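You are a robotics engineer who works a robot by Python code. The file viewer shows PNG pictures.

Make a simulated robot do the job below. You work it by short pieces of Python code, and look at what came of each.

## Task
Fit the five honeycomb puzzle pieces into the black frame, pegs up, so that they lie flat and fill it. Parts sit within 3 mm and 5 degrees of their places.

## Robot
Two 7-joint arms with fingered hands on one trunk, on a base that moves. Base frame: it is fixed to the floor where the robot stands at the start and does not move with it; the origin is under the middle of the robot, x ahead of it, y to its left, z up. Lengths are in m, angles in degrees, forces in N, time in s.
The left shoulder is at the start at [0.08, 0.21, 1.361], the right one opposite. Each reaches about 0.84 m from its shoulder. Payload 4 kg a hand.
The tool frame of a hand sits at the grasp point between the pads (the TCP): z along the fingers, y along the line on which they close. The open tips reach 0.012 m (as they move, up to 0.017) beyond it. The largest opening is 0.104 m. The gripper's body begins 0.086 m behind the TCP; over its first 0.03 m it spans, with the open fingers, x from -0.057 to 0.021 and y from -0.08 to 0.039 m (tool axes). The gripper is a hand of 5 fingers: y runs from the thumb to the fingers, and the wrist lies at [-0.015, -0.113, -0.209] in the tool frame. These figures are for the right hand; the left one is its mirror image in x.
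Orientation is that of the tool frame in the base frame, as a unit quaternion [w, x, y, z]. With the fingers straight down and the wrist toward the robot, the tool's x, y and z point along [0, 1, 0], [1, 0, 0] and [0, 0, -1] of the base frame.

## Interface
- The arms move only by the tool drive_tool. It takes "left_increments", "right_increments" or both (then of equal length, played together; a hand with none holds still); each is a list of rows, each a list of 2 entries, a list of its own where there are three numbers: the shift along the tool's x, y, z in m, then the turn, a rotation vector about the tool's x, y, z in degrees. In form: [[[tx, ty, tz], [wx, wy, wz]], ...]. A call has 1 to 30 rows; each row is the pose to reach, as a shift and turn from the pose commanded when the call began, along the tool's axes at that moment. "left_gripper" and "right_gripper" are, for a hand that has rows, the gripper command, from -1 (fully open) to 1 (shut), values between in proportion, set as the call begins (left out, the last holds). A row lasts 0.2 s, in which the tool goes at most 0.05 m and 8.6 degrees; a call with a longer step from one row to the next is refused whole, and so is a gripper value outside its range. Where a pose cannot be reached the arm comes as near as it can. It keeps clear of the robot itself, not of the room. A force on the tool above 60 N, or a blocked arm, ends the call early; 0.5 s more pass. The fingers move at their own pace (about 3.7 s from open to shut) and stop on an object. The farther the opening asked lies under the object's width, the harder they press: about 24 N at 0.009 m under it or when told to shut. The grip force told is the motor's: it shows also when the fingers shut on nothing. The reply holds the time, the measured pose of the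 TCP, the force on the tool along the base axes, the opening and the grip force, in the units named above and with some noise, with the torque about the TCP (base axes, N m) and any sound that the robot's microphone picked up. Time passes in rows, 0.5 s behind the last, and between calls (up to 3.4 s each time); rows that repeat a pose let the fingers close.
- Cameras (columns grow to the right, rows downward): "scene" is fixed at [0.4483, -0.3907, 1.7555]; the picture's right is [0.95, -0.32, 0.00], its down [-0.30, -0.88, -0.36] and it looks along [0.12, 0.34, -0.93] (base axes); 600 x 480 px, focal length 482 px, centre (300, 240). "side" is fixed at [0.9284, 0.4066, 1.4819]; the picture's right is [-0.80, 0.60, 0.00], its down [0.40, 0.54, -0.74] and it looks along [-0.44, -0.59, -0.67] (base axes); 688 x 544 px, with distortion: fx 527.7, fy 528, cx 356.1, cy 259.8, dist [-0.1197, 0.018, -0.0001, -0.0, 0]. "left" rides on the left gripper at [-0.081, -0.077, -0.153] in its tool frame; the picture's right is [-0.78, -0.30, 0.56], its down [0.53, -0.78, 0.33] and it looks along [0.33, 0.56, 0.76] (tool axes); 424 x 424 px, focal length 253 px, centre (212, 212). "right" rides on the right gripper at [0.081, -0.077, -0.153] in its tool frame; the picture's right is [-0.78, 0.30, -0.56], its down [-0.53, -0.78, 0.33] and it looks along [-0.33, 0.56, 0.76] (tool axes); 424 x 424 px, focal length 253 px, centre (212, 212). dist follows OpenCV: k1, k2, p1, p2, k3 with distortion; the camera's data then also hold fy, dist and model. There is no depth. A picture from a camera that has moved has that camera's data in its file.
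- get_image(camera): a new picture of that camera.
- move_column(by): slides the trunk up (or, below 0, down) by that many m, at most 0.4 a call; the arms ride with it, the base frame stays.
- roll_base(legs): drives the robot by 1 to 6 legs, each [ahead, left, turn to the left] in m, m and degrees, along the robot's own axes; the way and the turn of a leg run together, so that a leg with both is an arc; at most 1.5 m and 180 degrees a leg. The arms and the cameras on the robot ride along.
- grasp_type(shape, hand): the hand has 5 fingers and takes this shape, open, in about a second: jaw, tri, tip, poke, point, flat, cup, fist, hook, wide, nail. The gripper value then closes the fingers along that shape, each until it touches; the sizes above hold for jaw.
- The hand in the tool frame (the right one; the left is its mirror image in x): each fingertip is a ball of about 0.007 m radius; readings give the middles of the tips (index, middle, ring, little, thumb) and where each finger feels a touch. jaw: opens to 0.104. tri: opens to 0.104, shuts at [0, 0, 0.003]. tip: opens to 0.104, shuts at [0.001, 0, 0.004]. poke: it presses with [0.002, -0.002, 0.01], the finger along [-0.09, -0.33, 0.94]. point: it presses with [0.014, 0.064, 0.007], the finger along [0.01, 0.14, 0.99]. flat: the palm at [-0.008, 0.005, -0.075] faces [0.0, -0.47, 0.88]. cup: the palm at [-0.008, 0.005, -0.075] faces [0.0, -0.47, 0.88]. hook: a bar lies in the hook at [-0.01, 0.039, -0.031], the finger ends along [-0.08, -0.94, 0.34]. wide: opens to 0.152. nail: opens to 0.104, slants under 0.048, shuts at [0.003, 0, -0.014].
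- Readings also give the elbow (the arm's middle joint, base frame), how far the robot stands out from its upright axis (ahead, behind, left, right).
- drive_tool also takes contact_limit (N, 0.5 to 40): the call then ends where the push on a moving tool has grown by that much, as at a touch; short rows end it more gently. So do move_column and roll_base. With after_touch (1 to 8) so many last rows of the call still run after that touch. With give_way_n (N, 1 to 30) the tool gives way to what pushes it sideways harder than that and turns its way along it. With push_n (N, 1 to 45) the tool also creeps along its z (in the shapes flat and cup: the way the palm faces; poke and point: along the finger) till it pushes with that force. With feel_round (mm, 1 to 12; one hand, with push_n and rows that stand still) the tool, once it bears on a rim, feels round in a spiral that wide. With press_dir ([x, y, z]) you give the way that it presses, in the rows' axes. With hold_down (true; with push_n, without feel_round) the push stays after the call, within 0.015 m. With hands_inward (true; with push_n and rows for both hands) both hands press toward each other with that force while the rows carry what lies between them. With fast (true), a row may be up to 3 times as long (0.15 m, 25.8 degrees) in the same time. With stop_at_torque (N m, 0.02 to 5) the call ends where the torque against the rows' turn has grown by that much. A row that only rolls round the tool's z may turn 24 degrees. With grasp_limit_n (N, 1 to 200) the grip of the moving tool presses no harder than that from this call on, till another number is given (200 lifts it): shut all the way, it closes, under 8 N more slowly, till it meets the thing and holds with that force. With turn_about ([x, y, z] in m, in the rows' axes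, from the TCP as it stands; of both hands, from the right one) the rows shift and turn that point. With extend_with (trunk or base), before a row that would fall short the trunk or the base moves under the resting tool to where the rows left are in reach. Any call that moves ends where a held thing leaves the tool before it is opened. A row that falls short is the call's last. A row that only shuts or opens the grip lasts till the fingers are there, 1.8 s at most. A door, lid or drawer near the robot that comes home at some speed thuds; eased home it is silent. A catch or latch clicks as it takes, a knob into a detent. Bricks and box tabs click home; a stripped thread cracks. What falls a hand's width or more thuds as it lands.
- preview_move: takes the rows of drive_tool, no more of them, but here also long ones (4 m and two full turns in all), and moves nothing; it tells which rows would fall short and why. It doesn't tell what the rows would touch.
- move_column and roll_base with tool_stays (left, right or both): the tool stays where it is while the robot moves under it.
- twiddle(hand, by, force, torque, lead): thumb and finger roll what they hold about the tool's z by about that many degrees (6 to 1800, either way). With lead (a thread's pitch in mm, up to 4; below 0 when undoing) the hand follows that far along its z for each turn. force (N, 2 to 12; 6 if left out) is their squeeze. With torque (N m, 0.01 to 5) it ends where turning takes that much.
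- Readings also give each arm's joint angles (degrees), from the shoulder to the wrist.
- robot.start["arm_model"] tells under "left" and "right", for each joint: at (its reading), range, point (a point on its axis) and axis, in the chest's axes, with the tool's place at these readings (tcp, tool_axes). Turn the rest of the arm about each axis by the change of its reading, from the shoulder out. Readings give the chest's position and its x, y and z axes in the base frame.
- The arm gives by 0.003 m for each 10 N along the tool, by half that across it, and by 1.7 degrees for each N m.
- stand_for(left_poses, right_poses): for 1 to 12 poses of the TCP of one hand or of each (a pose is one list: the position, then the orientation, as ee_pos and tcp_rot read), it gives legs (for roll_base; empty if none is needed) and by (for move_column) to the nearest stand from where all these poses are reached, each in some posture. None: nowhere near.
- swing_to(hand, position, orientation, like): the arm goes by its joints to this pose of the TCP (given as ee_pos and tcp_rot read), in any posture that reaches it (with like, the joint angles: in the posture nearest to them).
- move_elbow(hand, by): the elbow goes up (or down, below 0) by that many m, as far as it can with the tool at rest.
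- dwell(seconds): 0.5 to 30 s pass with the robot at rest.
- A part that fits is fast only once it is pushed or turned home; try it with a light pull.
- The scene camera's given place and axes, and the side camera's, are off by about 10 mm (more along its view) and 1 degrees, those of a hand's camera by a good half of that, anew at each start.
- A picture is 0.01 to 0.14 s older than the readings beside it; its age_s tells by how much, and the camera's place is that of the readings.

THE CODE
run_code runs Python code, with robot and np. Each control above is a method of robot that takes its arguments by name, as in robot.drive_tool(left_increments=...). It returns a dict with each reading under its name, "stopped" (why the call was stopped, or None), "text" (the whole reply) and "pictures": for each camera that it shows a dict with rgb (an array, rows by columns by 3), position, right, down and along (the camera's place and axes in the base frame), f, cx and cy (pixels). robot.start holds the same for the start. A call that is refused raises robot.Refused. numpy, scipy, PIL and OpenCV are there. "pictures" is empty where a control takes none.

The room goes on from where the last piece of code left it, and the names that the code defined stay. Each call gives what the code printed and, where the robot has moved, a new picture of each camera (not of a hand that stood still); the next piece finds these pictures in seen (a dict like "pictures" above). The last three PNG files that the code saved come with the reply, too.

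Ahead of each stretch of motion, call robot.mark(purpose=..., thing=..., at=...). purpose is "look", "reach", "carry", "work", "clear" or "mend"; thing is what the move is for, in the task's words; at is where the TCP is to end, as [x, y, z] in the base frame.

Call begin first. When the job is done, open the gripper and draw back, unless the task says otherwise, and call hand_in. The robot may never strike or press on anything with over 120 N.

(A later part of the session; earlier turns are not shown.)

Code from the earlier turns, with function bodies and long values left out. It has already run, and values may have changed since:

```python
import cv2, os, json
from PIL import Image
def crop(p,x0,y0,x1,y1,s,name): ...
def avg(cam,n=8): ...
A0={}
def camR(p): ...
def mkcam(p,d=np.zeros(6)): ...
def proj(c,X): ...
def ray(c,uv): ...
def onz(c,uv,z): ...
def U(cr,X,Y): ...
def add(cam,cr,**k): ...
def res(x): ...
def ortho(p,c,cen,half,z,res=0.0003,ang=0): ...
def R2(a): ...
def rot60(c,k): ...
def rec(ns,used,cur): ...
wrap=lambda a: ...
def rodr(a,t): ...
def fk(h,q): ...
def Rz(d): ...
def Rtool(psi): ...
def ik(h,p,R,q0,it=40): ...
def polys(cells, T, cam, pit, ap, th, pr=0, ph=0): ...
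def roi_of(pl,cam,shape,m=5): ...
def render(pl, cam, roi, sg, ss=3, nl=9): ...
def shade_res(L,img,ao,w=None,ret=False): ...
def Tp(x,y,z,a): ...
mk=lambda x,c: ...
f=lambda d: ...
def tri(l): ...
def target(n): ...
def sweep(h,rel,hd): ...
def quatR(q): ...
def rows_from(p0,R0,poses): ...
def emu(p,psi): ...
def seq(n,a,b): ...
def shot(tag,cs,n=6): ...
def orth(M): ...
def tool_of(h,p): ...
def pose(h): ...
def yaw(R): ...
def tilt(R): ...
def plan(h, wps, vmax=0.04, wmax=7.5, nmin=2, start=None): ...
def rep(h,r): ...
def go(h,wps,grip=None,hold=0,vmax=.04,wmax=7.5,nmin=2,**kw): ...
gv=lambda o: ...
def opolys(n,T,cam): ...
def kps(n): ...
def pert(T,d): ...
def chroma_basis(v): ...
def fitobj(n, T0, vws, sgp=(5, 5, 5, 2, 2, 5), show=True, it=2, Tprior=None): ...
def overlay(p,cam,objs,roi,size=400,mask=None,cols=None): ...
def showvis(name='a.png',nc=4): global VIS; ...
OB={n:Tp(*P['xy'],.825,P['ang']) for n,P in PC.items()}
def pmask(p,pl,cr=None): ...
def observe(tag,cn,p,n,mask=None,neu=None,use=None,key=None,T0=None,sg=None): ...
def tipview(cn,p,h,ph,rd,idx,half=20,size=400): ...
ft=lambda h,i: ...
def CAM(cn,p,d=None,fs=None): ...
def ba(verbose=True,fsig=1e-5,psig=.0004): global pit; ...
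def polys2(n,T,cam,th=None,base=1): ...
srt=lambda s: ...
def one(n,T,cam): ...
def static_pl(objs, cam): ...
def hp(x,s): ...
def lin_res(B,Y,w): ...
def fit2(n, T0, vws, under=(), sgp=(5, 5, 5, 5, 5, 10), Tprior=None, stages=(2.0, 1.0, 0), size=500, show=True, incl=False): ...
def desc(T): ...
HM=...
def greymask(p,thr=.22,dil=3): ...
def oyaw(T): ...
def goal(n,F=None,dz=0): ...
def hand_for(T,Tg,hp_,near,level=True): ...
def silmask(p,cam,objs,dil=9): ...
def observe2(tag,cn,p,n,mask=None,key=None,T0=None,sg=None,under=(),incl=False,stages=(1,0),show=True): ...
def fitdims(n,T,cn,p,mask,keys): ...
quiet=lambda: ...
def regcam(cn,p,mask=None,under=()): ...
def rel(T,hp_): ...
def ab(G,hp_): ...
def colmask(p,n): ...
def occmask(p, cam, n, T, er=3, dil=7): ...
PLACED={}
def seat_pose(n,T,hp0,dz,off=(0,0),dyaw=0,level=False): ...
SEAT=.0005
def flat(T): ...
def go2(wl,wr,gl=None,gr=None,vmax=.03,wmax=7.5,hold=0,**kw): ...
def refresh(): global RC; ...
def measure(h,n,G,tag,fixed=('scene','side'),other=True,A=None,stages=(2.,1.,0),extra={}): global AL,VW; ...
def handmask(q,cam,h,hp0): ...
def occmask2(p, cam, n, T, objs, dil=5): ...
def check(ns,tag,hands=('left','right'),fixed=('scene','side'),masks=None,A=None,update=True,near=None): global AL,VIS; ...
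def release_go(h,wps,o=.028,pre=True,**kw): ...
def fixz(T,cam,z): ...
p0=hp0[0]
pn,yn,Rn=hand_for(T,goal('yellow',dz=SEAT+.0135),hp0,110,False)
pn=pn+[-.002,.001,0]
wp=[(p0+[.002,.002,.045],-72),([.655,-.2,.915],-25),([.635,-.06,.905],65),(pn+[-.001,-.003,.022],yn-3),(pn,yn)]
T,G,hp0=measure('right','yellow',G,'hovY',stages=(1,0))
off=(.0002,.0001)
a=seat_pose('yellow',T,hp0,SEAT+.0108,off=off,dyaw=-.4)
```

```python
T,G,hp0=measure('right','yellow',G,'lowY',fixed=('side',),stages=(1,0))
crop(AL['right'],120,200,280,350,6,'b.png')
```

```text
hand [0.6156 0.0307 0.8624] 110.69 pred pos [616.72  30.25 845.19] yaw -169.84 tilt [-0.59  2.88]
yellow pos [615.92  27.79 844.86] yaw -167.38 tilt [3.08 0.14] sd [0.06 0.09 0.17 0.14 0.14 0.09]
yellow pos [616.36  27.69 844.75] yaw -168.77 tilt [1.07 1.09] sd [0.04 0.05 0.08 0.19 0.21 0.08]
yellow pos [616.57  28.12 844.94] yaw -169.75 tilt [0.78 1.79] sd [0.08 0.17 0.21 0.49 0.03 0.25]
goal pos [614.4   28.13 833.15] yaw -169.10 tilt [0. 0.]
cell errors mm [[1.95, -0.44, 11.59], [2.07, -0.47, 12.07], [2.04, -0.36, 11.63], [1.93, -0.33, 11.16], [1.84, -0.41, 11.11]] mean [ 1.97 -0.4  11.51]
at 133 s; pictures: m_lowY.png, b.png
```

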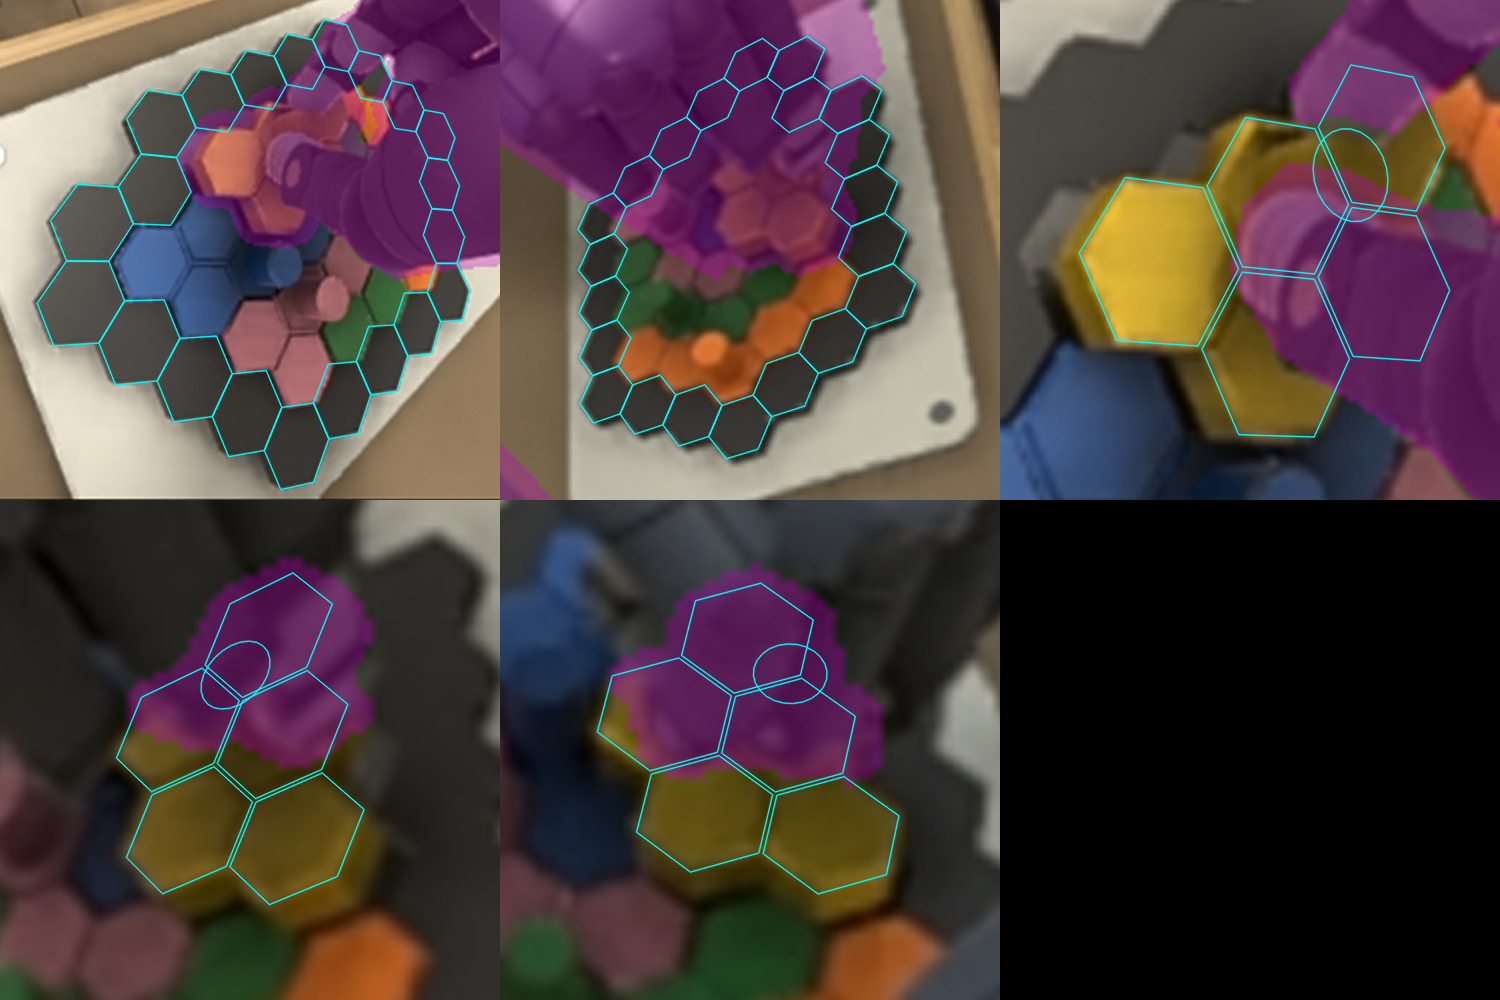

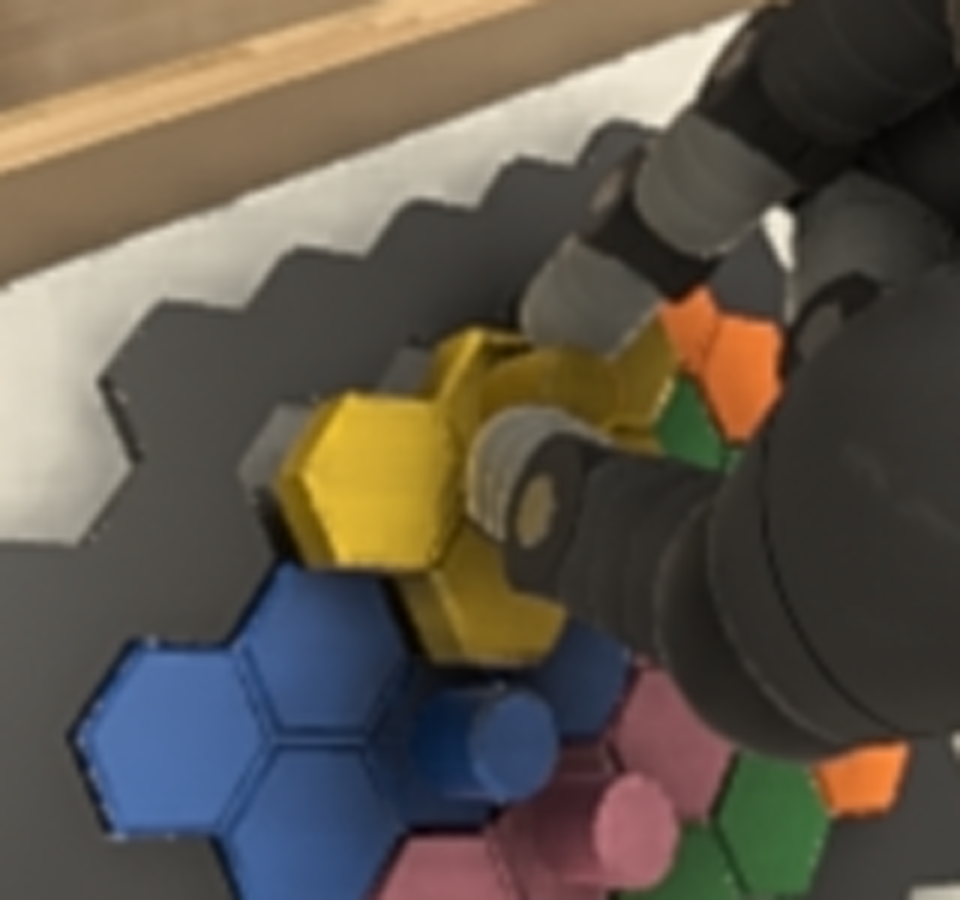

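```python
a=seat_pose('yellow',T,hp0,SEAT+.0088,off=off); print(a[:2])
r=go('right',[a],vmax=.002,wmax=2)
```

```text
(array([0.6139, 0.0313, 0.8596]), np.float64(110.36444917724046))
2 rows
t 133.3 stop None | pos [0.614  0.0318 0.8582] yaw 110.59 tilt [-0.2   0.04] F [-0.3, -0.3, -0.7] open 0.0075 grip 8.1
  tips [0.0014, 0.0088, 0.0045] [0.0001, -0.0135, 0.0016] q [-30.9, 30.8, -5.3, 64.3, 39.9, -93.9, -86.9]
   right_touch [[0.0009, 0.0037, 0.0038], None, None, None, [0.0001, -0.0073, 0.003]]
   right joints allow a turn about the tool's z of [250.0, -100.0]
at 133 s; pictures: scene, right, side
```

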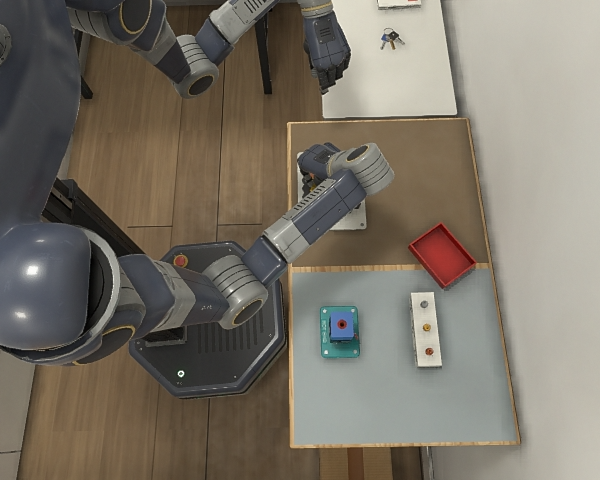

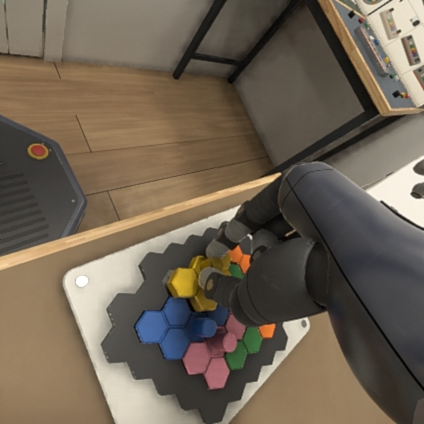

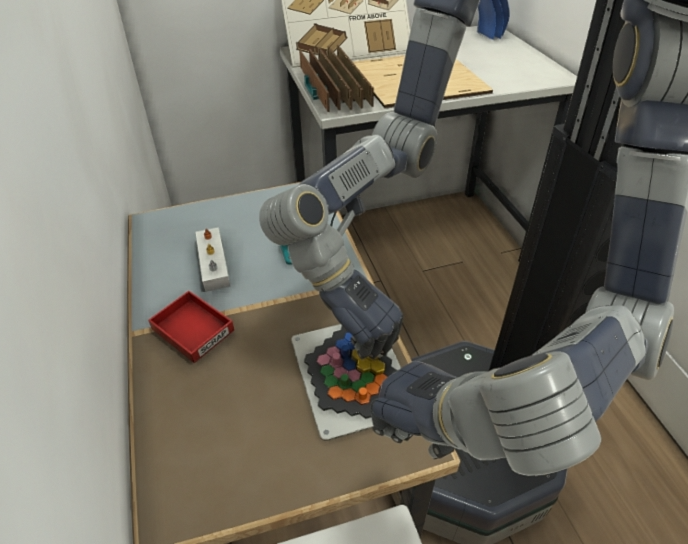

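```python
T,G,hp0=measure('right','yellow',G,'lowY2',fixed=('side',),stages=(1,0))
```

```text
hand [0.614  0.0318 0.8582] 110.59 pred pos [614.66  28.69 840.58] yaw -168.87 tilt [1.1 1.3]
yellow pos [613.6   27.08 844.49] yaw -163.83 tilt [0.52 4.86] sd [0.08 0.11 0.24 0.27 0.26 0.12]
yellow pos [613.82  27.28 844.19] yaw -164.17 tilt [-0.05  4.53] sd [0.04 0.05 0.09 0.25 0.24 0.09]
yellow pos [614.41  28.51 845.4 ] yaw -164.05 tilt [-4.04  2.03] sd [0.12 0.21 0.44 0.93 1.06 0.45]
goal pos [614.4   28.13 833.15] yaw -169.10 tilt [0. 0.]
cell errors mm [[-0.58, -0.84, 11.03], [1.06, -1.27, 12.56], [0.66, 0.37, 12.14], [-0.98, 0.8, 10.62], [-2.22, -0.41, 9.51]] mean [-0.41 -0.27 11.17]
at 133 s; pictures: m_lowY2.png
```

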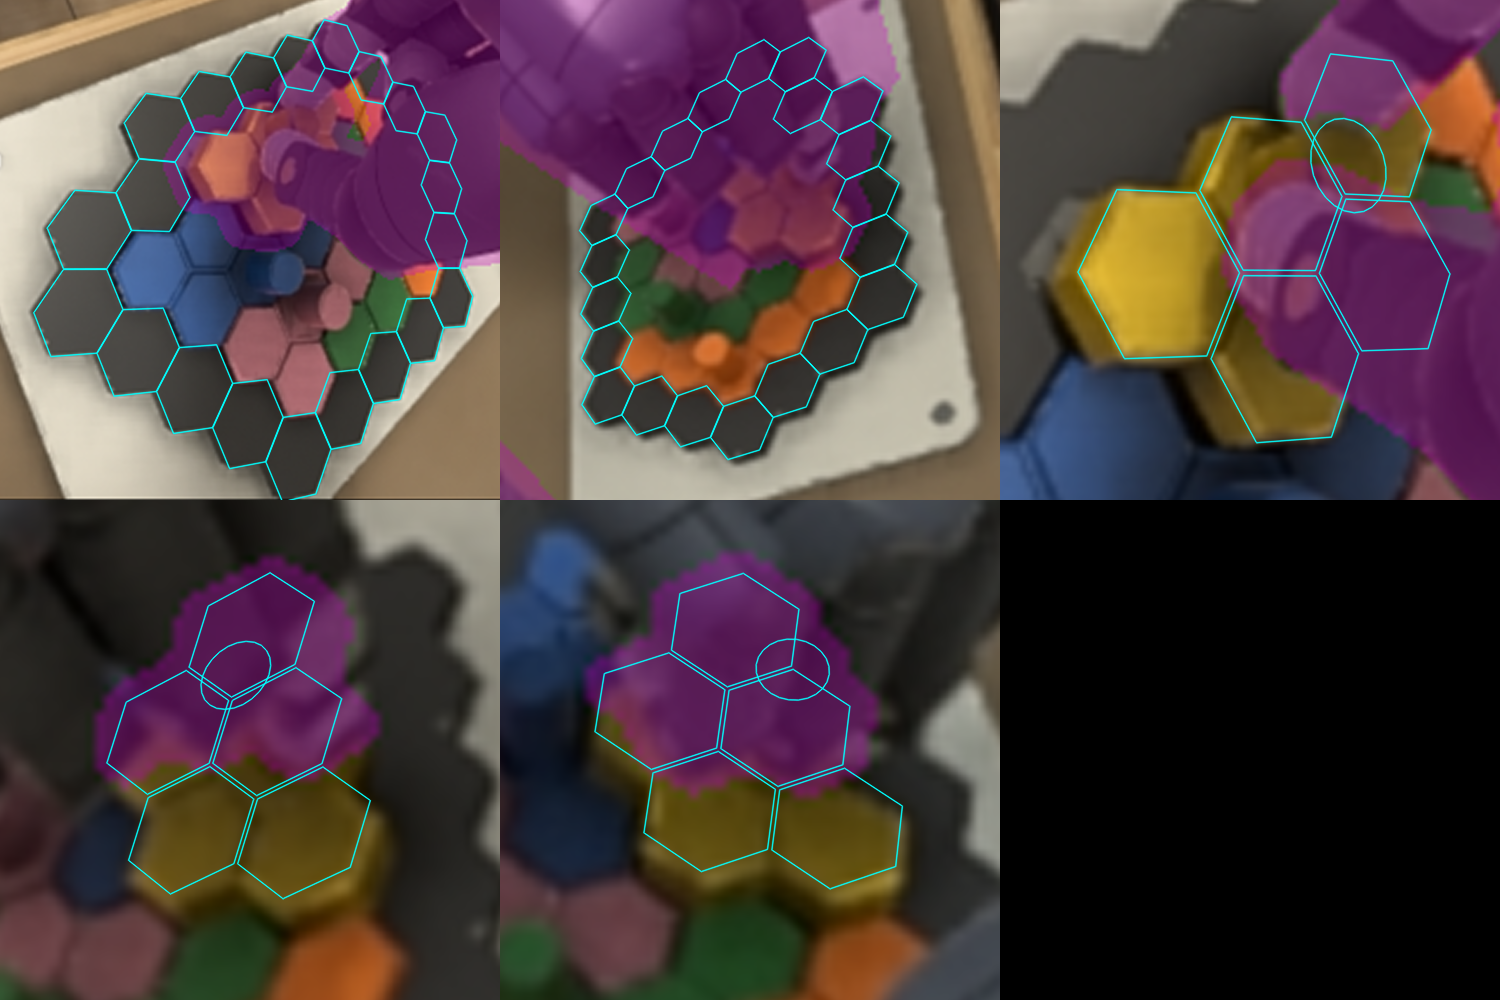

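```python
und=[('frame',OB['frame'])]+list(PLACED.items()); cam0=VW[0][2]; VIS=[]
def still(**kw):
    r=robot.drive_tool(right_increments=[[[0,0,0],[0,0,0]]],**kw); q,_=avg('right',6)
    print(r['time_s'],r['stopped'],r['right_opening'],r['right_finger_force'],r['right_fingertips'][0],r['right_fingertips'][4],r.get('right_touch'),tool_of('right',q)[0]); return q
qs=[still(grasp_limit_n=5.5),still()]
for q in qs: fit2('yellow',T,[('right',q,cam0,HM['right'],1)],under=und,stages=(1,0),sgp=(1,1,.3,2,2,5))
showvis('s.png')
```

```text
133.9 None 0.0065 5.7 [0.0007, 0.0089, 0.0038] [0.0012, -0.0128, 0.003] [[0.0014, 0.005, 0.0034], None, None, None, [0.0005, -0.0066, 0.0027]] [0.6141 0.0316 0.8582]
134.6 None 0.0066 6.0 [0.0007, 0.0089, 0.0038] [0.0012, -0.0128, 0.003] [[0.0004, 0.0041, 0.0038], None, None, None, [0.0007, -0.0078, 0.0029]] [0.6141 0.0316 0.8582]
yellow pos [613.08  26.9  845.18] yaw -166.46 tilt [1.12 3.69] sd [0.07 0.09 0.19 0.22 0.19 0.1 ]
yellow pos [612.95  27.45 844.06] yaw -171.14 tilt [1.31 3.6 ] sd [0.07 0.09 0.19 0.23 0.22 0.12]
at 135 s; pictures: scene, side, s.png
```

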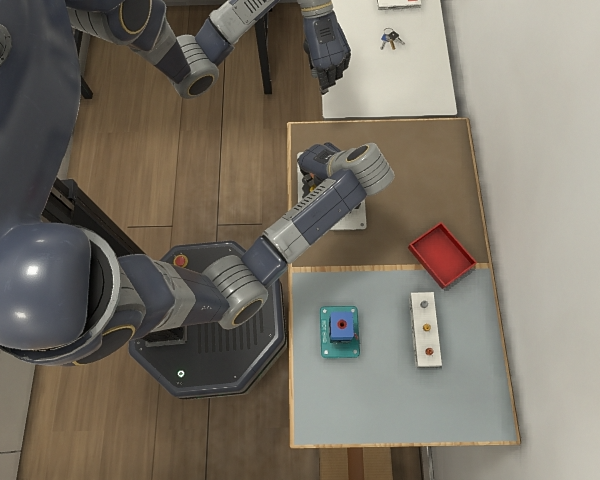

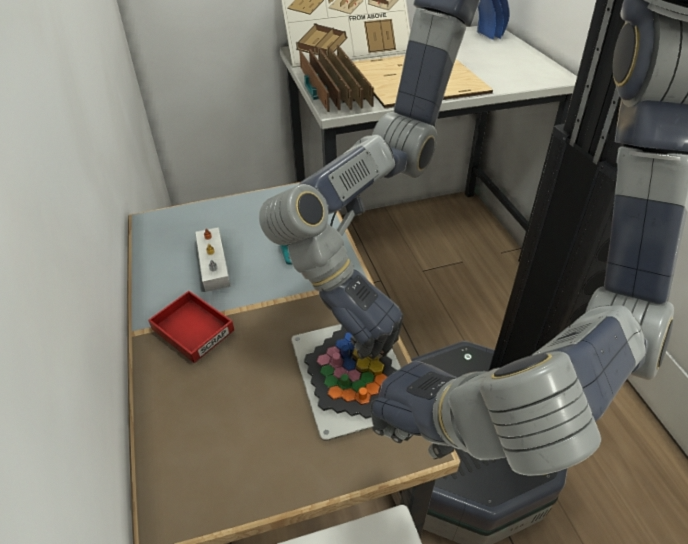

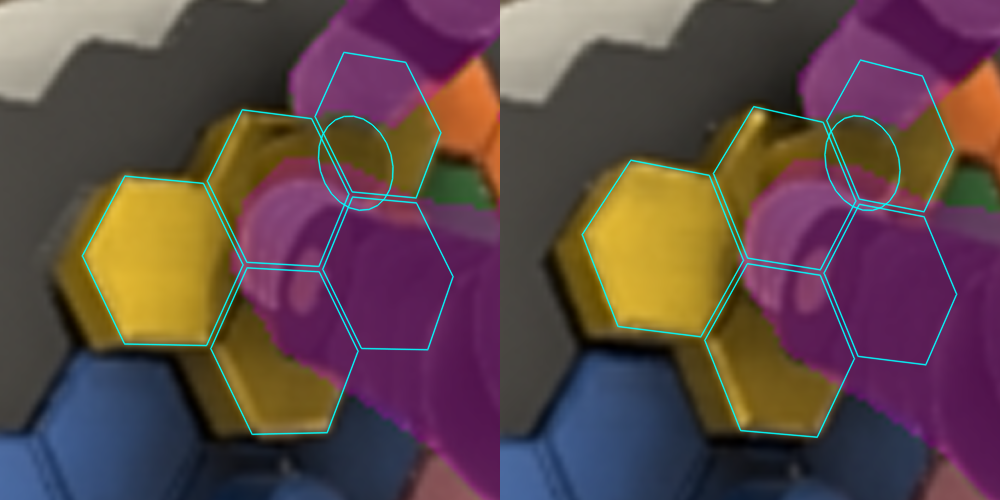

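```python
G=(G[0]@Rz(-5),G[1])
T,G,hp0=measure('right','yellow',G,'lowY3',fixed=('side',),stages=(2,1,0))
print([ (c,AL[c]['age_s'],AL[c]['sd']) for c in AL])
```

```text
hand [0.6141 0.0316 0.8582] 110.56 pred pos [613.99  27.1  844.22] yaw -169.21 tilt [-0.05  4.51]
yellow pos [613.18  27.3  844.33] yaw -171.45 tilt [1.02 3.38] sd [0.08 0.11 0.23 0.23 0.22 0.12]
yellow pos [614.07  28.62 841.37] yaw -172.01 tilt [-0.33  3.45] sd [0.04 0.06 0.09 0.22 0.21 0.09]
yellow pos [614.37  29.45 842.24] yaw -171.43 tilt [-0.73  4.34] sd [0.08 0.19 0.22 0.6  0.59 0.27]
goal pos [614.4   28.13 833.15] yaw -169.10 tilt [0. 0.]
cell errors mm [[-0.34, 0.49, 8.21], [-1.29, 0.88, 9.28], [-1.12, -0.12, 9.23], [-0.17, -0.51, 8.16], [0.62, 0.1, 7.14]] mean [-0.46  0.17  8.4 ]
[('right', 0.042, np.float32(3.850392)), ('side', 0.035, np.float32(0.40589553)), ('left', 0.024, np.float32(2.0704255))]
at 135 s; pictures: m_lowY3.png
```

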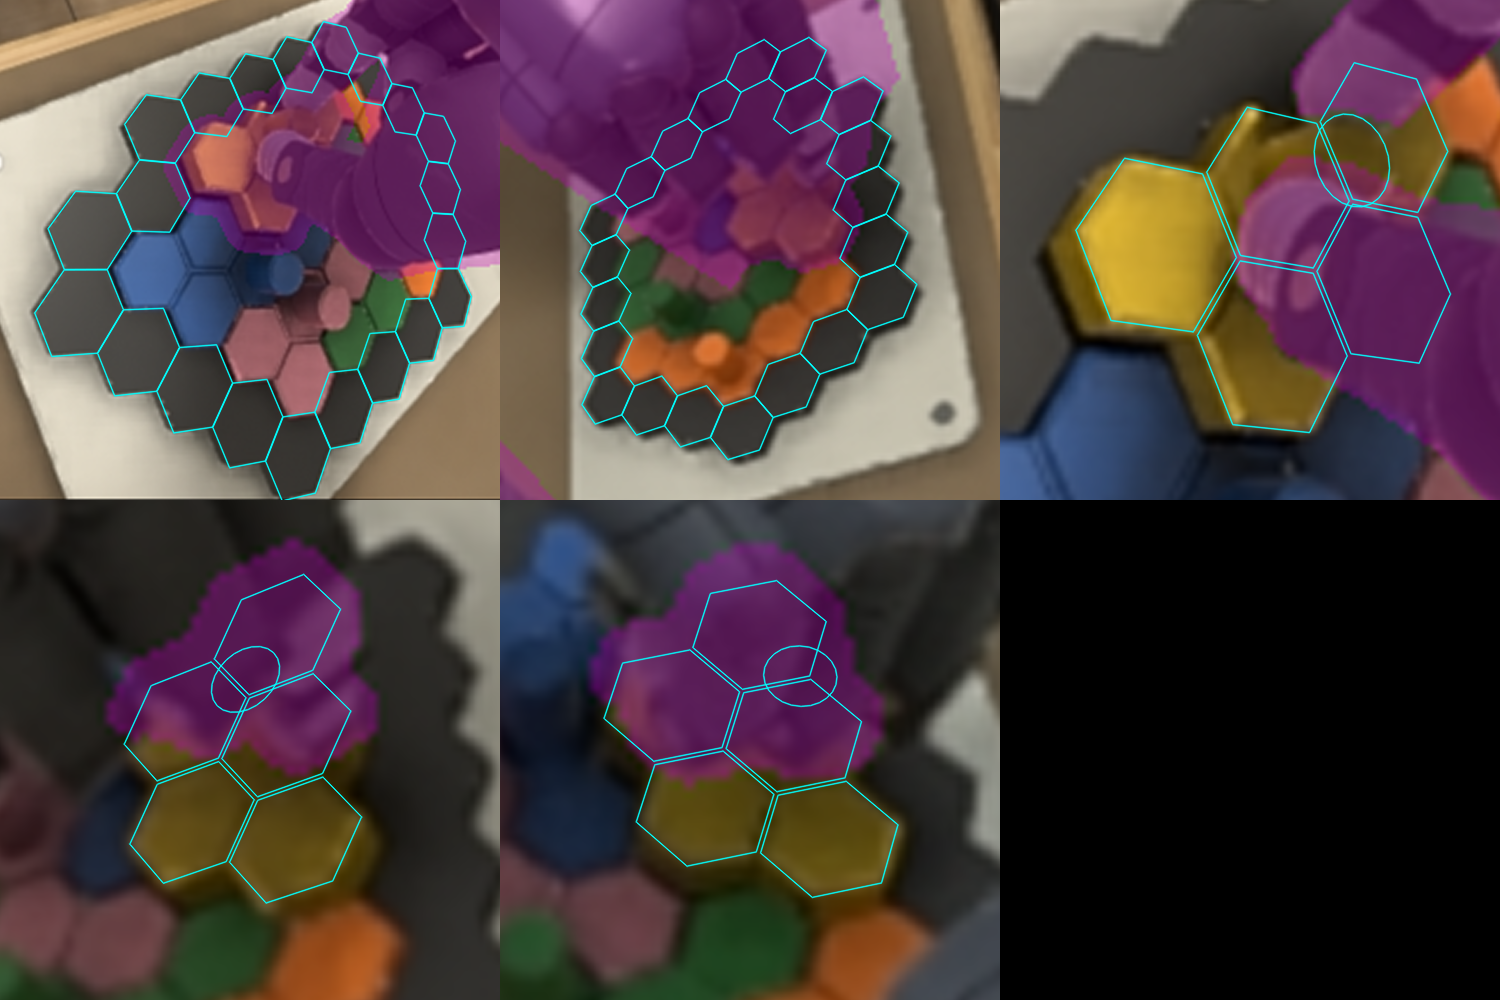

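```python
p0,R0=hp0; y0=yaw(R0)
wp=[(p0+[.0005,-.0001,-.001],y0+1,Rz(1)@R0),(p0+[.0005,-.0001,-.0105],y0+1,Rz(1)@R0)]
robot.mark(purpose='carry',thing='yellow puzzle piece',at=(p0+[.0005,0,-.0085]).tolist())
r=go('right',wp,vmax=.0013,wmax=1,contact_limit=3)
```

```text
11 rows
t 137.4 stop stopped in row 11 (right hand): the force on the tool changed by as much as was asked; the commanded pose now lies on the row's line, as far along as the tool got | pos [0.6126 0.0314 0.8492] yaw 111.68 tilt [-0.29  0.11] F [0.9, 0.7, 0.4] open 0.0059 grip 5.6
  tips [0.0005, 0.0095, 0.0048] [0.0012, -0.0128, 0.003] q [-30.8, 31.1, -5.5, 62.2, 40.1, -93.1, -88.7]
   right_touch [[0.001, 0.0038, 0.004], None, None, None, [0.0002, -0.0078, 0.0032]]
   right joints allow a turn about the tool's z of [250.0, -100.0]
   stopped in row 11 (right hand) the force on the tool changed by as much as was asked; the commanded pose now lies on the row's line, as far along as the tool got
at 137 s; pictures: scene, right, side
```

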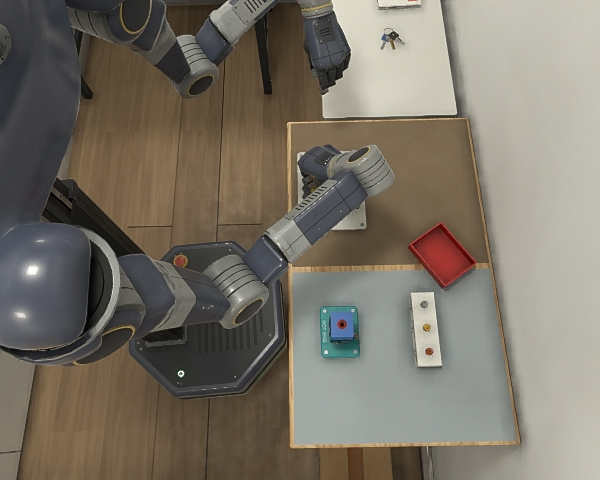

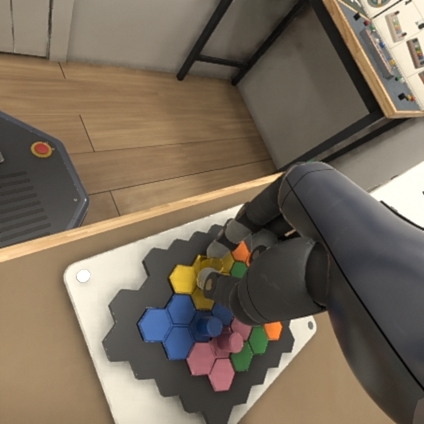

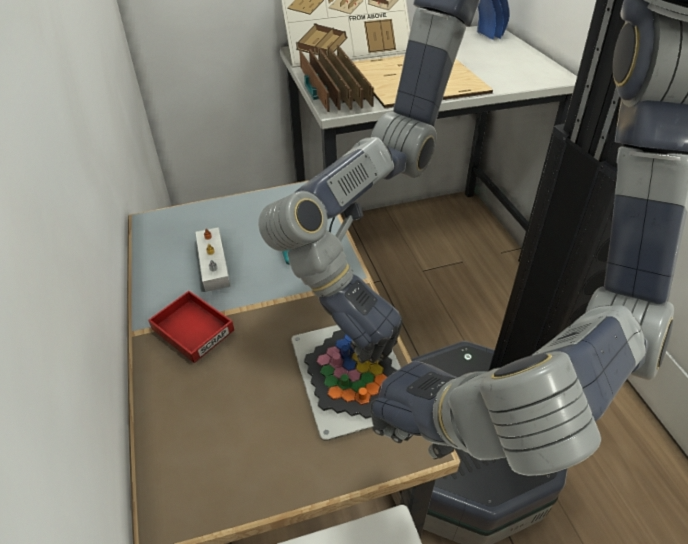

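```python
T,G,hp0=measure('right','yellow',G,'inY',stages=(1,0),fixed=('side',))
crop(AL['right'],110,210,290,410,5,'b.png')
```

```text
hand [0.6126 0.0314 0.8492] 111.68 pred pos [612.56  28.41 832.38] yaw -170.89 tilt [-0.3   3.39]
yellow pos [615.64  30.49 831.3 ] yaw -168.36 tilt [-3.1  -4.03] sd [0.08 0.14 0.27 0.26 0.36 0.13]
yellow pos [615.33  29.33 832.57] yaw -169.00 tilt [-2.44 -1.08] sd [0.05 0.08 0.14 0.2  0.28 0.11]
yellow pos [615.52  29.72 831.68] yaw -171.55 tilt [-6.36 -9.6 ] sd [0.18 0.56 0.69 0.91 1.19 0.79]
goal pos [614.4   28.13 833.15] yaw -169.10 tilt [0. 0.]
cell errors mm [[0.93, 1.2, -0.58], [0.97, 1.2, -1.22], [0.95, 1.22, -0.31], [0.9, 1.23, 0.32], [0.88, 1.21, 0.05]] mean [ 0.92  1.21 -0.35]
at 137 s; pictures: m_inY.png, b.png
```

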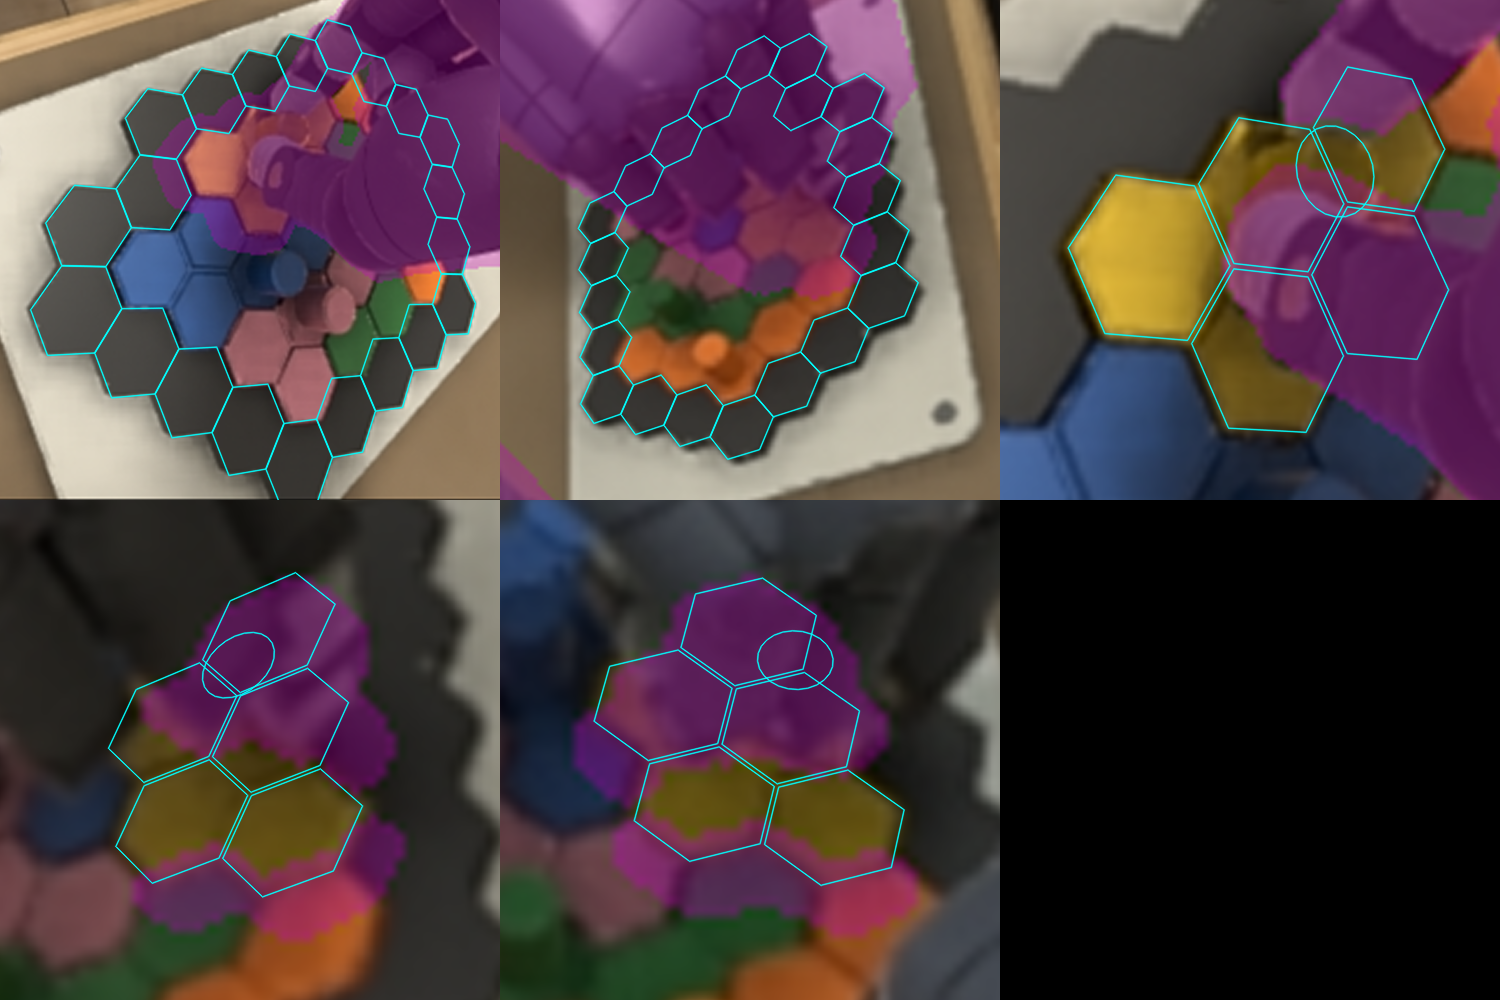

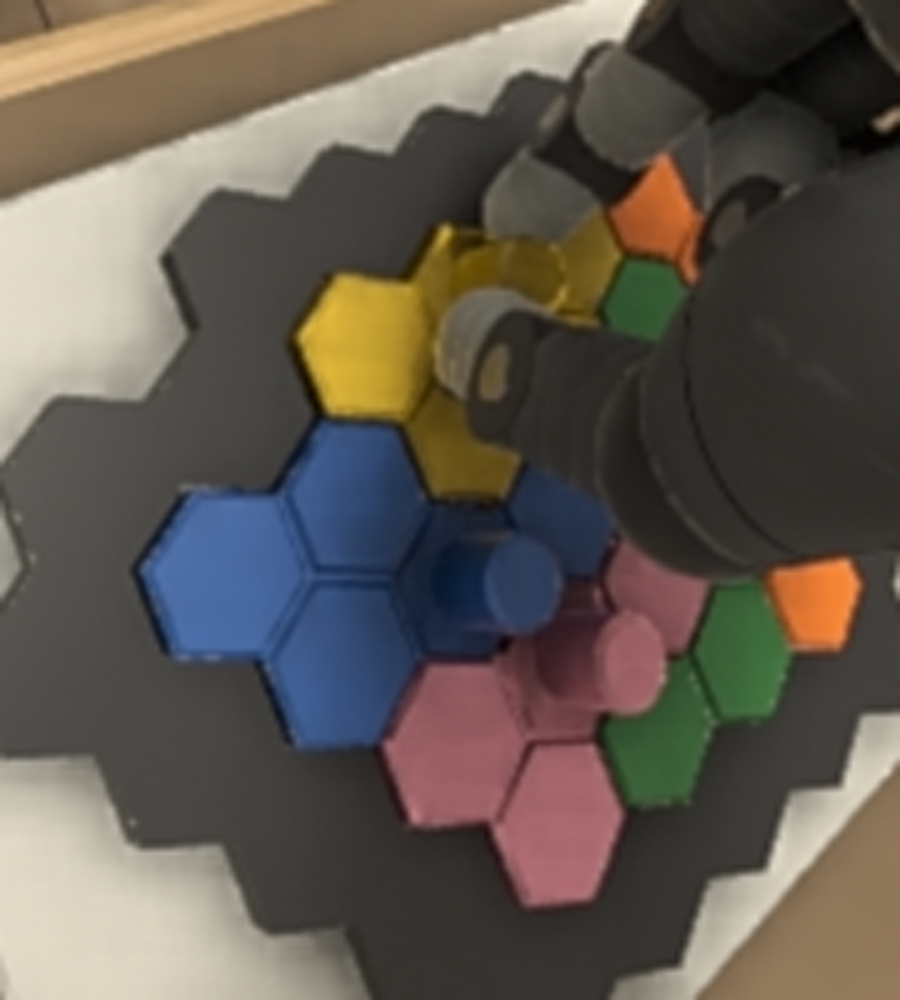

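```python
p0,R0=pose('right'); y0=yaw(R0)
robot.mark(purpose='clear',thing='yellow puzzle piece',at=[.66,-.15,.96])
r=release_go('right',[(p0+[0,0,.038],y0),([.66,-.15,.96],55)],o=.03,vmax=.025)
```

```text
19 rows
t 142.5 stop None | pos [ 0.6589 -0.1506  0.9604] yaw 54.95 tilt [ 0.27 -0.27] F [-0.3, 0.4, 0.1] open 0.0288 grip 0.0
  tips [0.0003, 0.0225, 0.0033] [0.0, -0.0228, 0.0029] q [-14.8, 23.1, 7.8, 96.5, 29.5, -99.1, -52.8]
   right joints allow a turn about the tool's z of [240.0, -160.0]
at 142 s; pictures: scene, right, side
```

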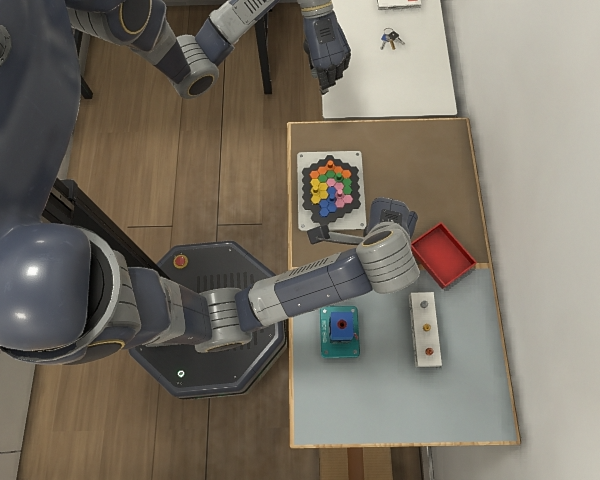

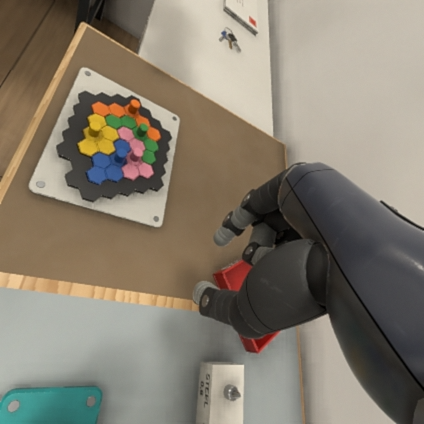

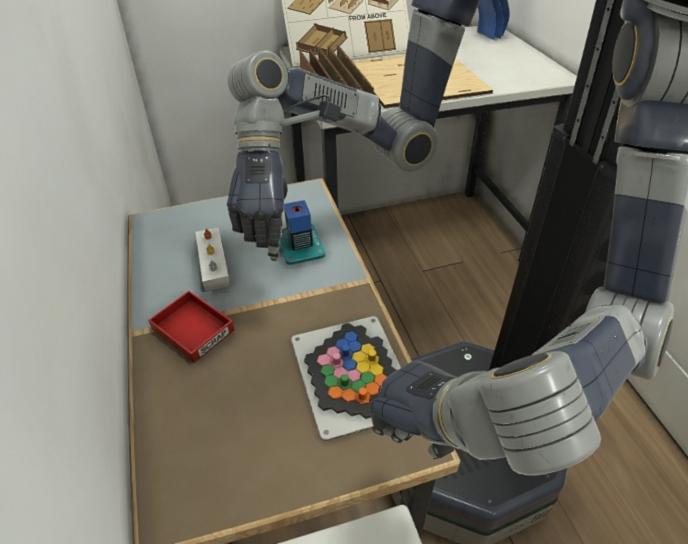

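```python
A15=shot('final',['right','left','side','scene'],8)
out=check(['yellow','blue','pink','green','orange'],'final',hands=('left',),A=A15)
for c in ['scene','side','left','right']:
    cam=CAM(c,A15[c]); VIS.append(overlay(A15[c],cam,[],roi_of(one('frame',OB['frame'],cam),cam,A15[c]['rgb'].shape),600))
showvis('final.png',2)
Image.fromarray(cv2.resize(np.hstack([A0['scene']['rgb'][110:460,280:530],A15['scene']['rgb'][110:460,280:530]]),None,fx=3,fy=3,interpolation=cv2.INTER_CUBIC)).save('cmp.png')
```

```text
yellow pos [615.28  28.86 833.57] yaw -168.91 tilt [-0.91  0.43] sd [0.03 0.04 0.06 0.12 0.17 0.07]
  dyaw 0.19 cell errors mm [[0.88, 0.73, 0.41], [0.94, 0.71, 0.45], [0.92, 0.77, 0.73], [0.86, 0.8, 0.69], [0.81, 0.75, 0.38]] mean [0.88 0.75 0.53]
blue pos [641.09  -2.12 833.57] yaw -169.30 tilt [0.26 0.09] sd [0.05 0.06 0.09 0.22 0.29 0.1 ]
  dyaw -0.20 cell errors mm [[0.62, -0.16, 0.42], [0.54, -0.07, 0.57], [0.56, -0.14, 0.47], [0.61, -0.09, 0.51], [0.69, -0.18, 0.36]] mean [ 0.6  -0.13  0.47]
pink pos [660.55   2.1  833.7 ] yaw -109.53 tilt [-0.4   0.13] sd [0.03 0.04 0.05 0.08 0.16 0.06]
  dyaw -0.44 cell errors mm [[0.54, 0.29, 0.55], [0.42, 0.19, 0.67], [0.39, 0.34, 0.54], [0.68, 0.24, 0.55], [0.8, 0.34, 0.43]] mean [0.56 0.28 0.55]
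green pos [673.38  39.75 833.26] yaw -49.12 tilt [-0.75  0.2 ] sd [0.03 0.06 0.08 0.15 0.18 0.08]
  dyaw -0.02 cell errors mm [[0.35, 0.33, 0.11], [0.36, 0.34, -0.36], [0.36, 0.33, -0.12], [0.34, 0.32, 0.33], [0.34, 0.33, 0.31]] mean [0.35 0.33 0.06]
orange pos [666.65  73.71 833.38] yaw -109.07 tilt [0.1  0.84] sd [0.04 0.04 0.07 0.18 0.13 0.07]
  dyaw 0.02 cell errors mm [[0.14, 0.43, 0.23], [0.15, 0.45, 0.62], [0.15, 0.44, 0.42], [0.14, 0.43, 0.31], [0.14, 0.42, 0.4]] mean [0.15 0.43 0.4 ]
at 142 s; pictures: c_final.png, final.png, cmp.png
```

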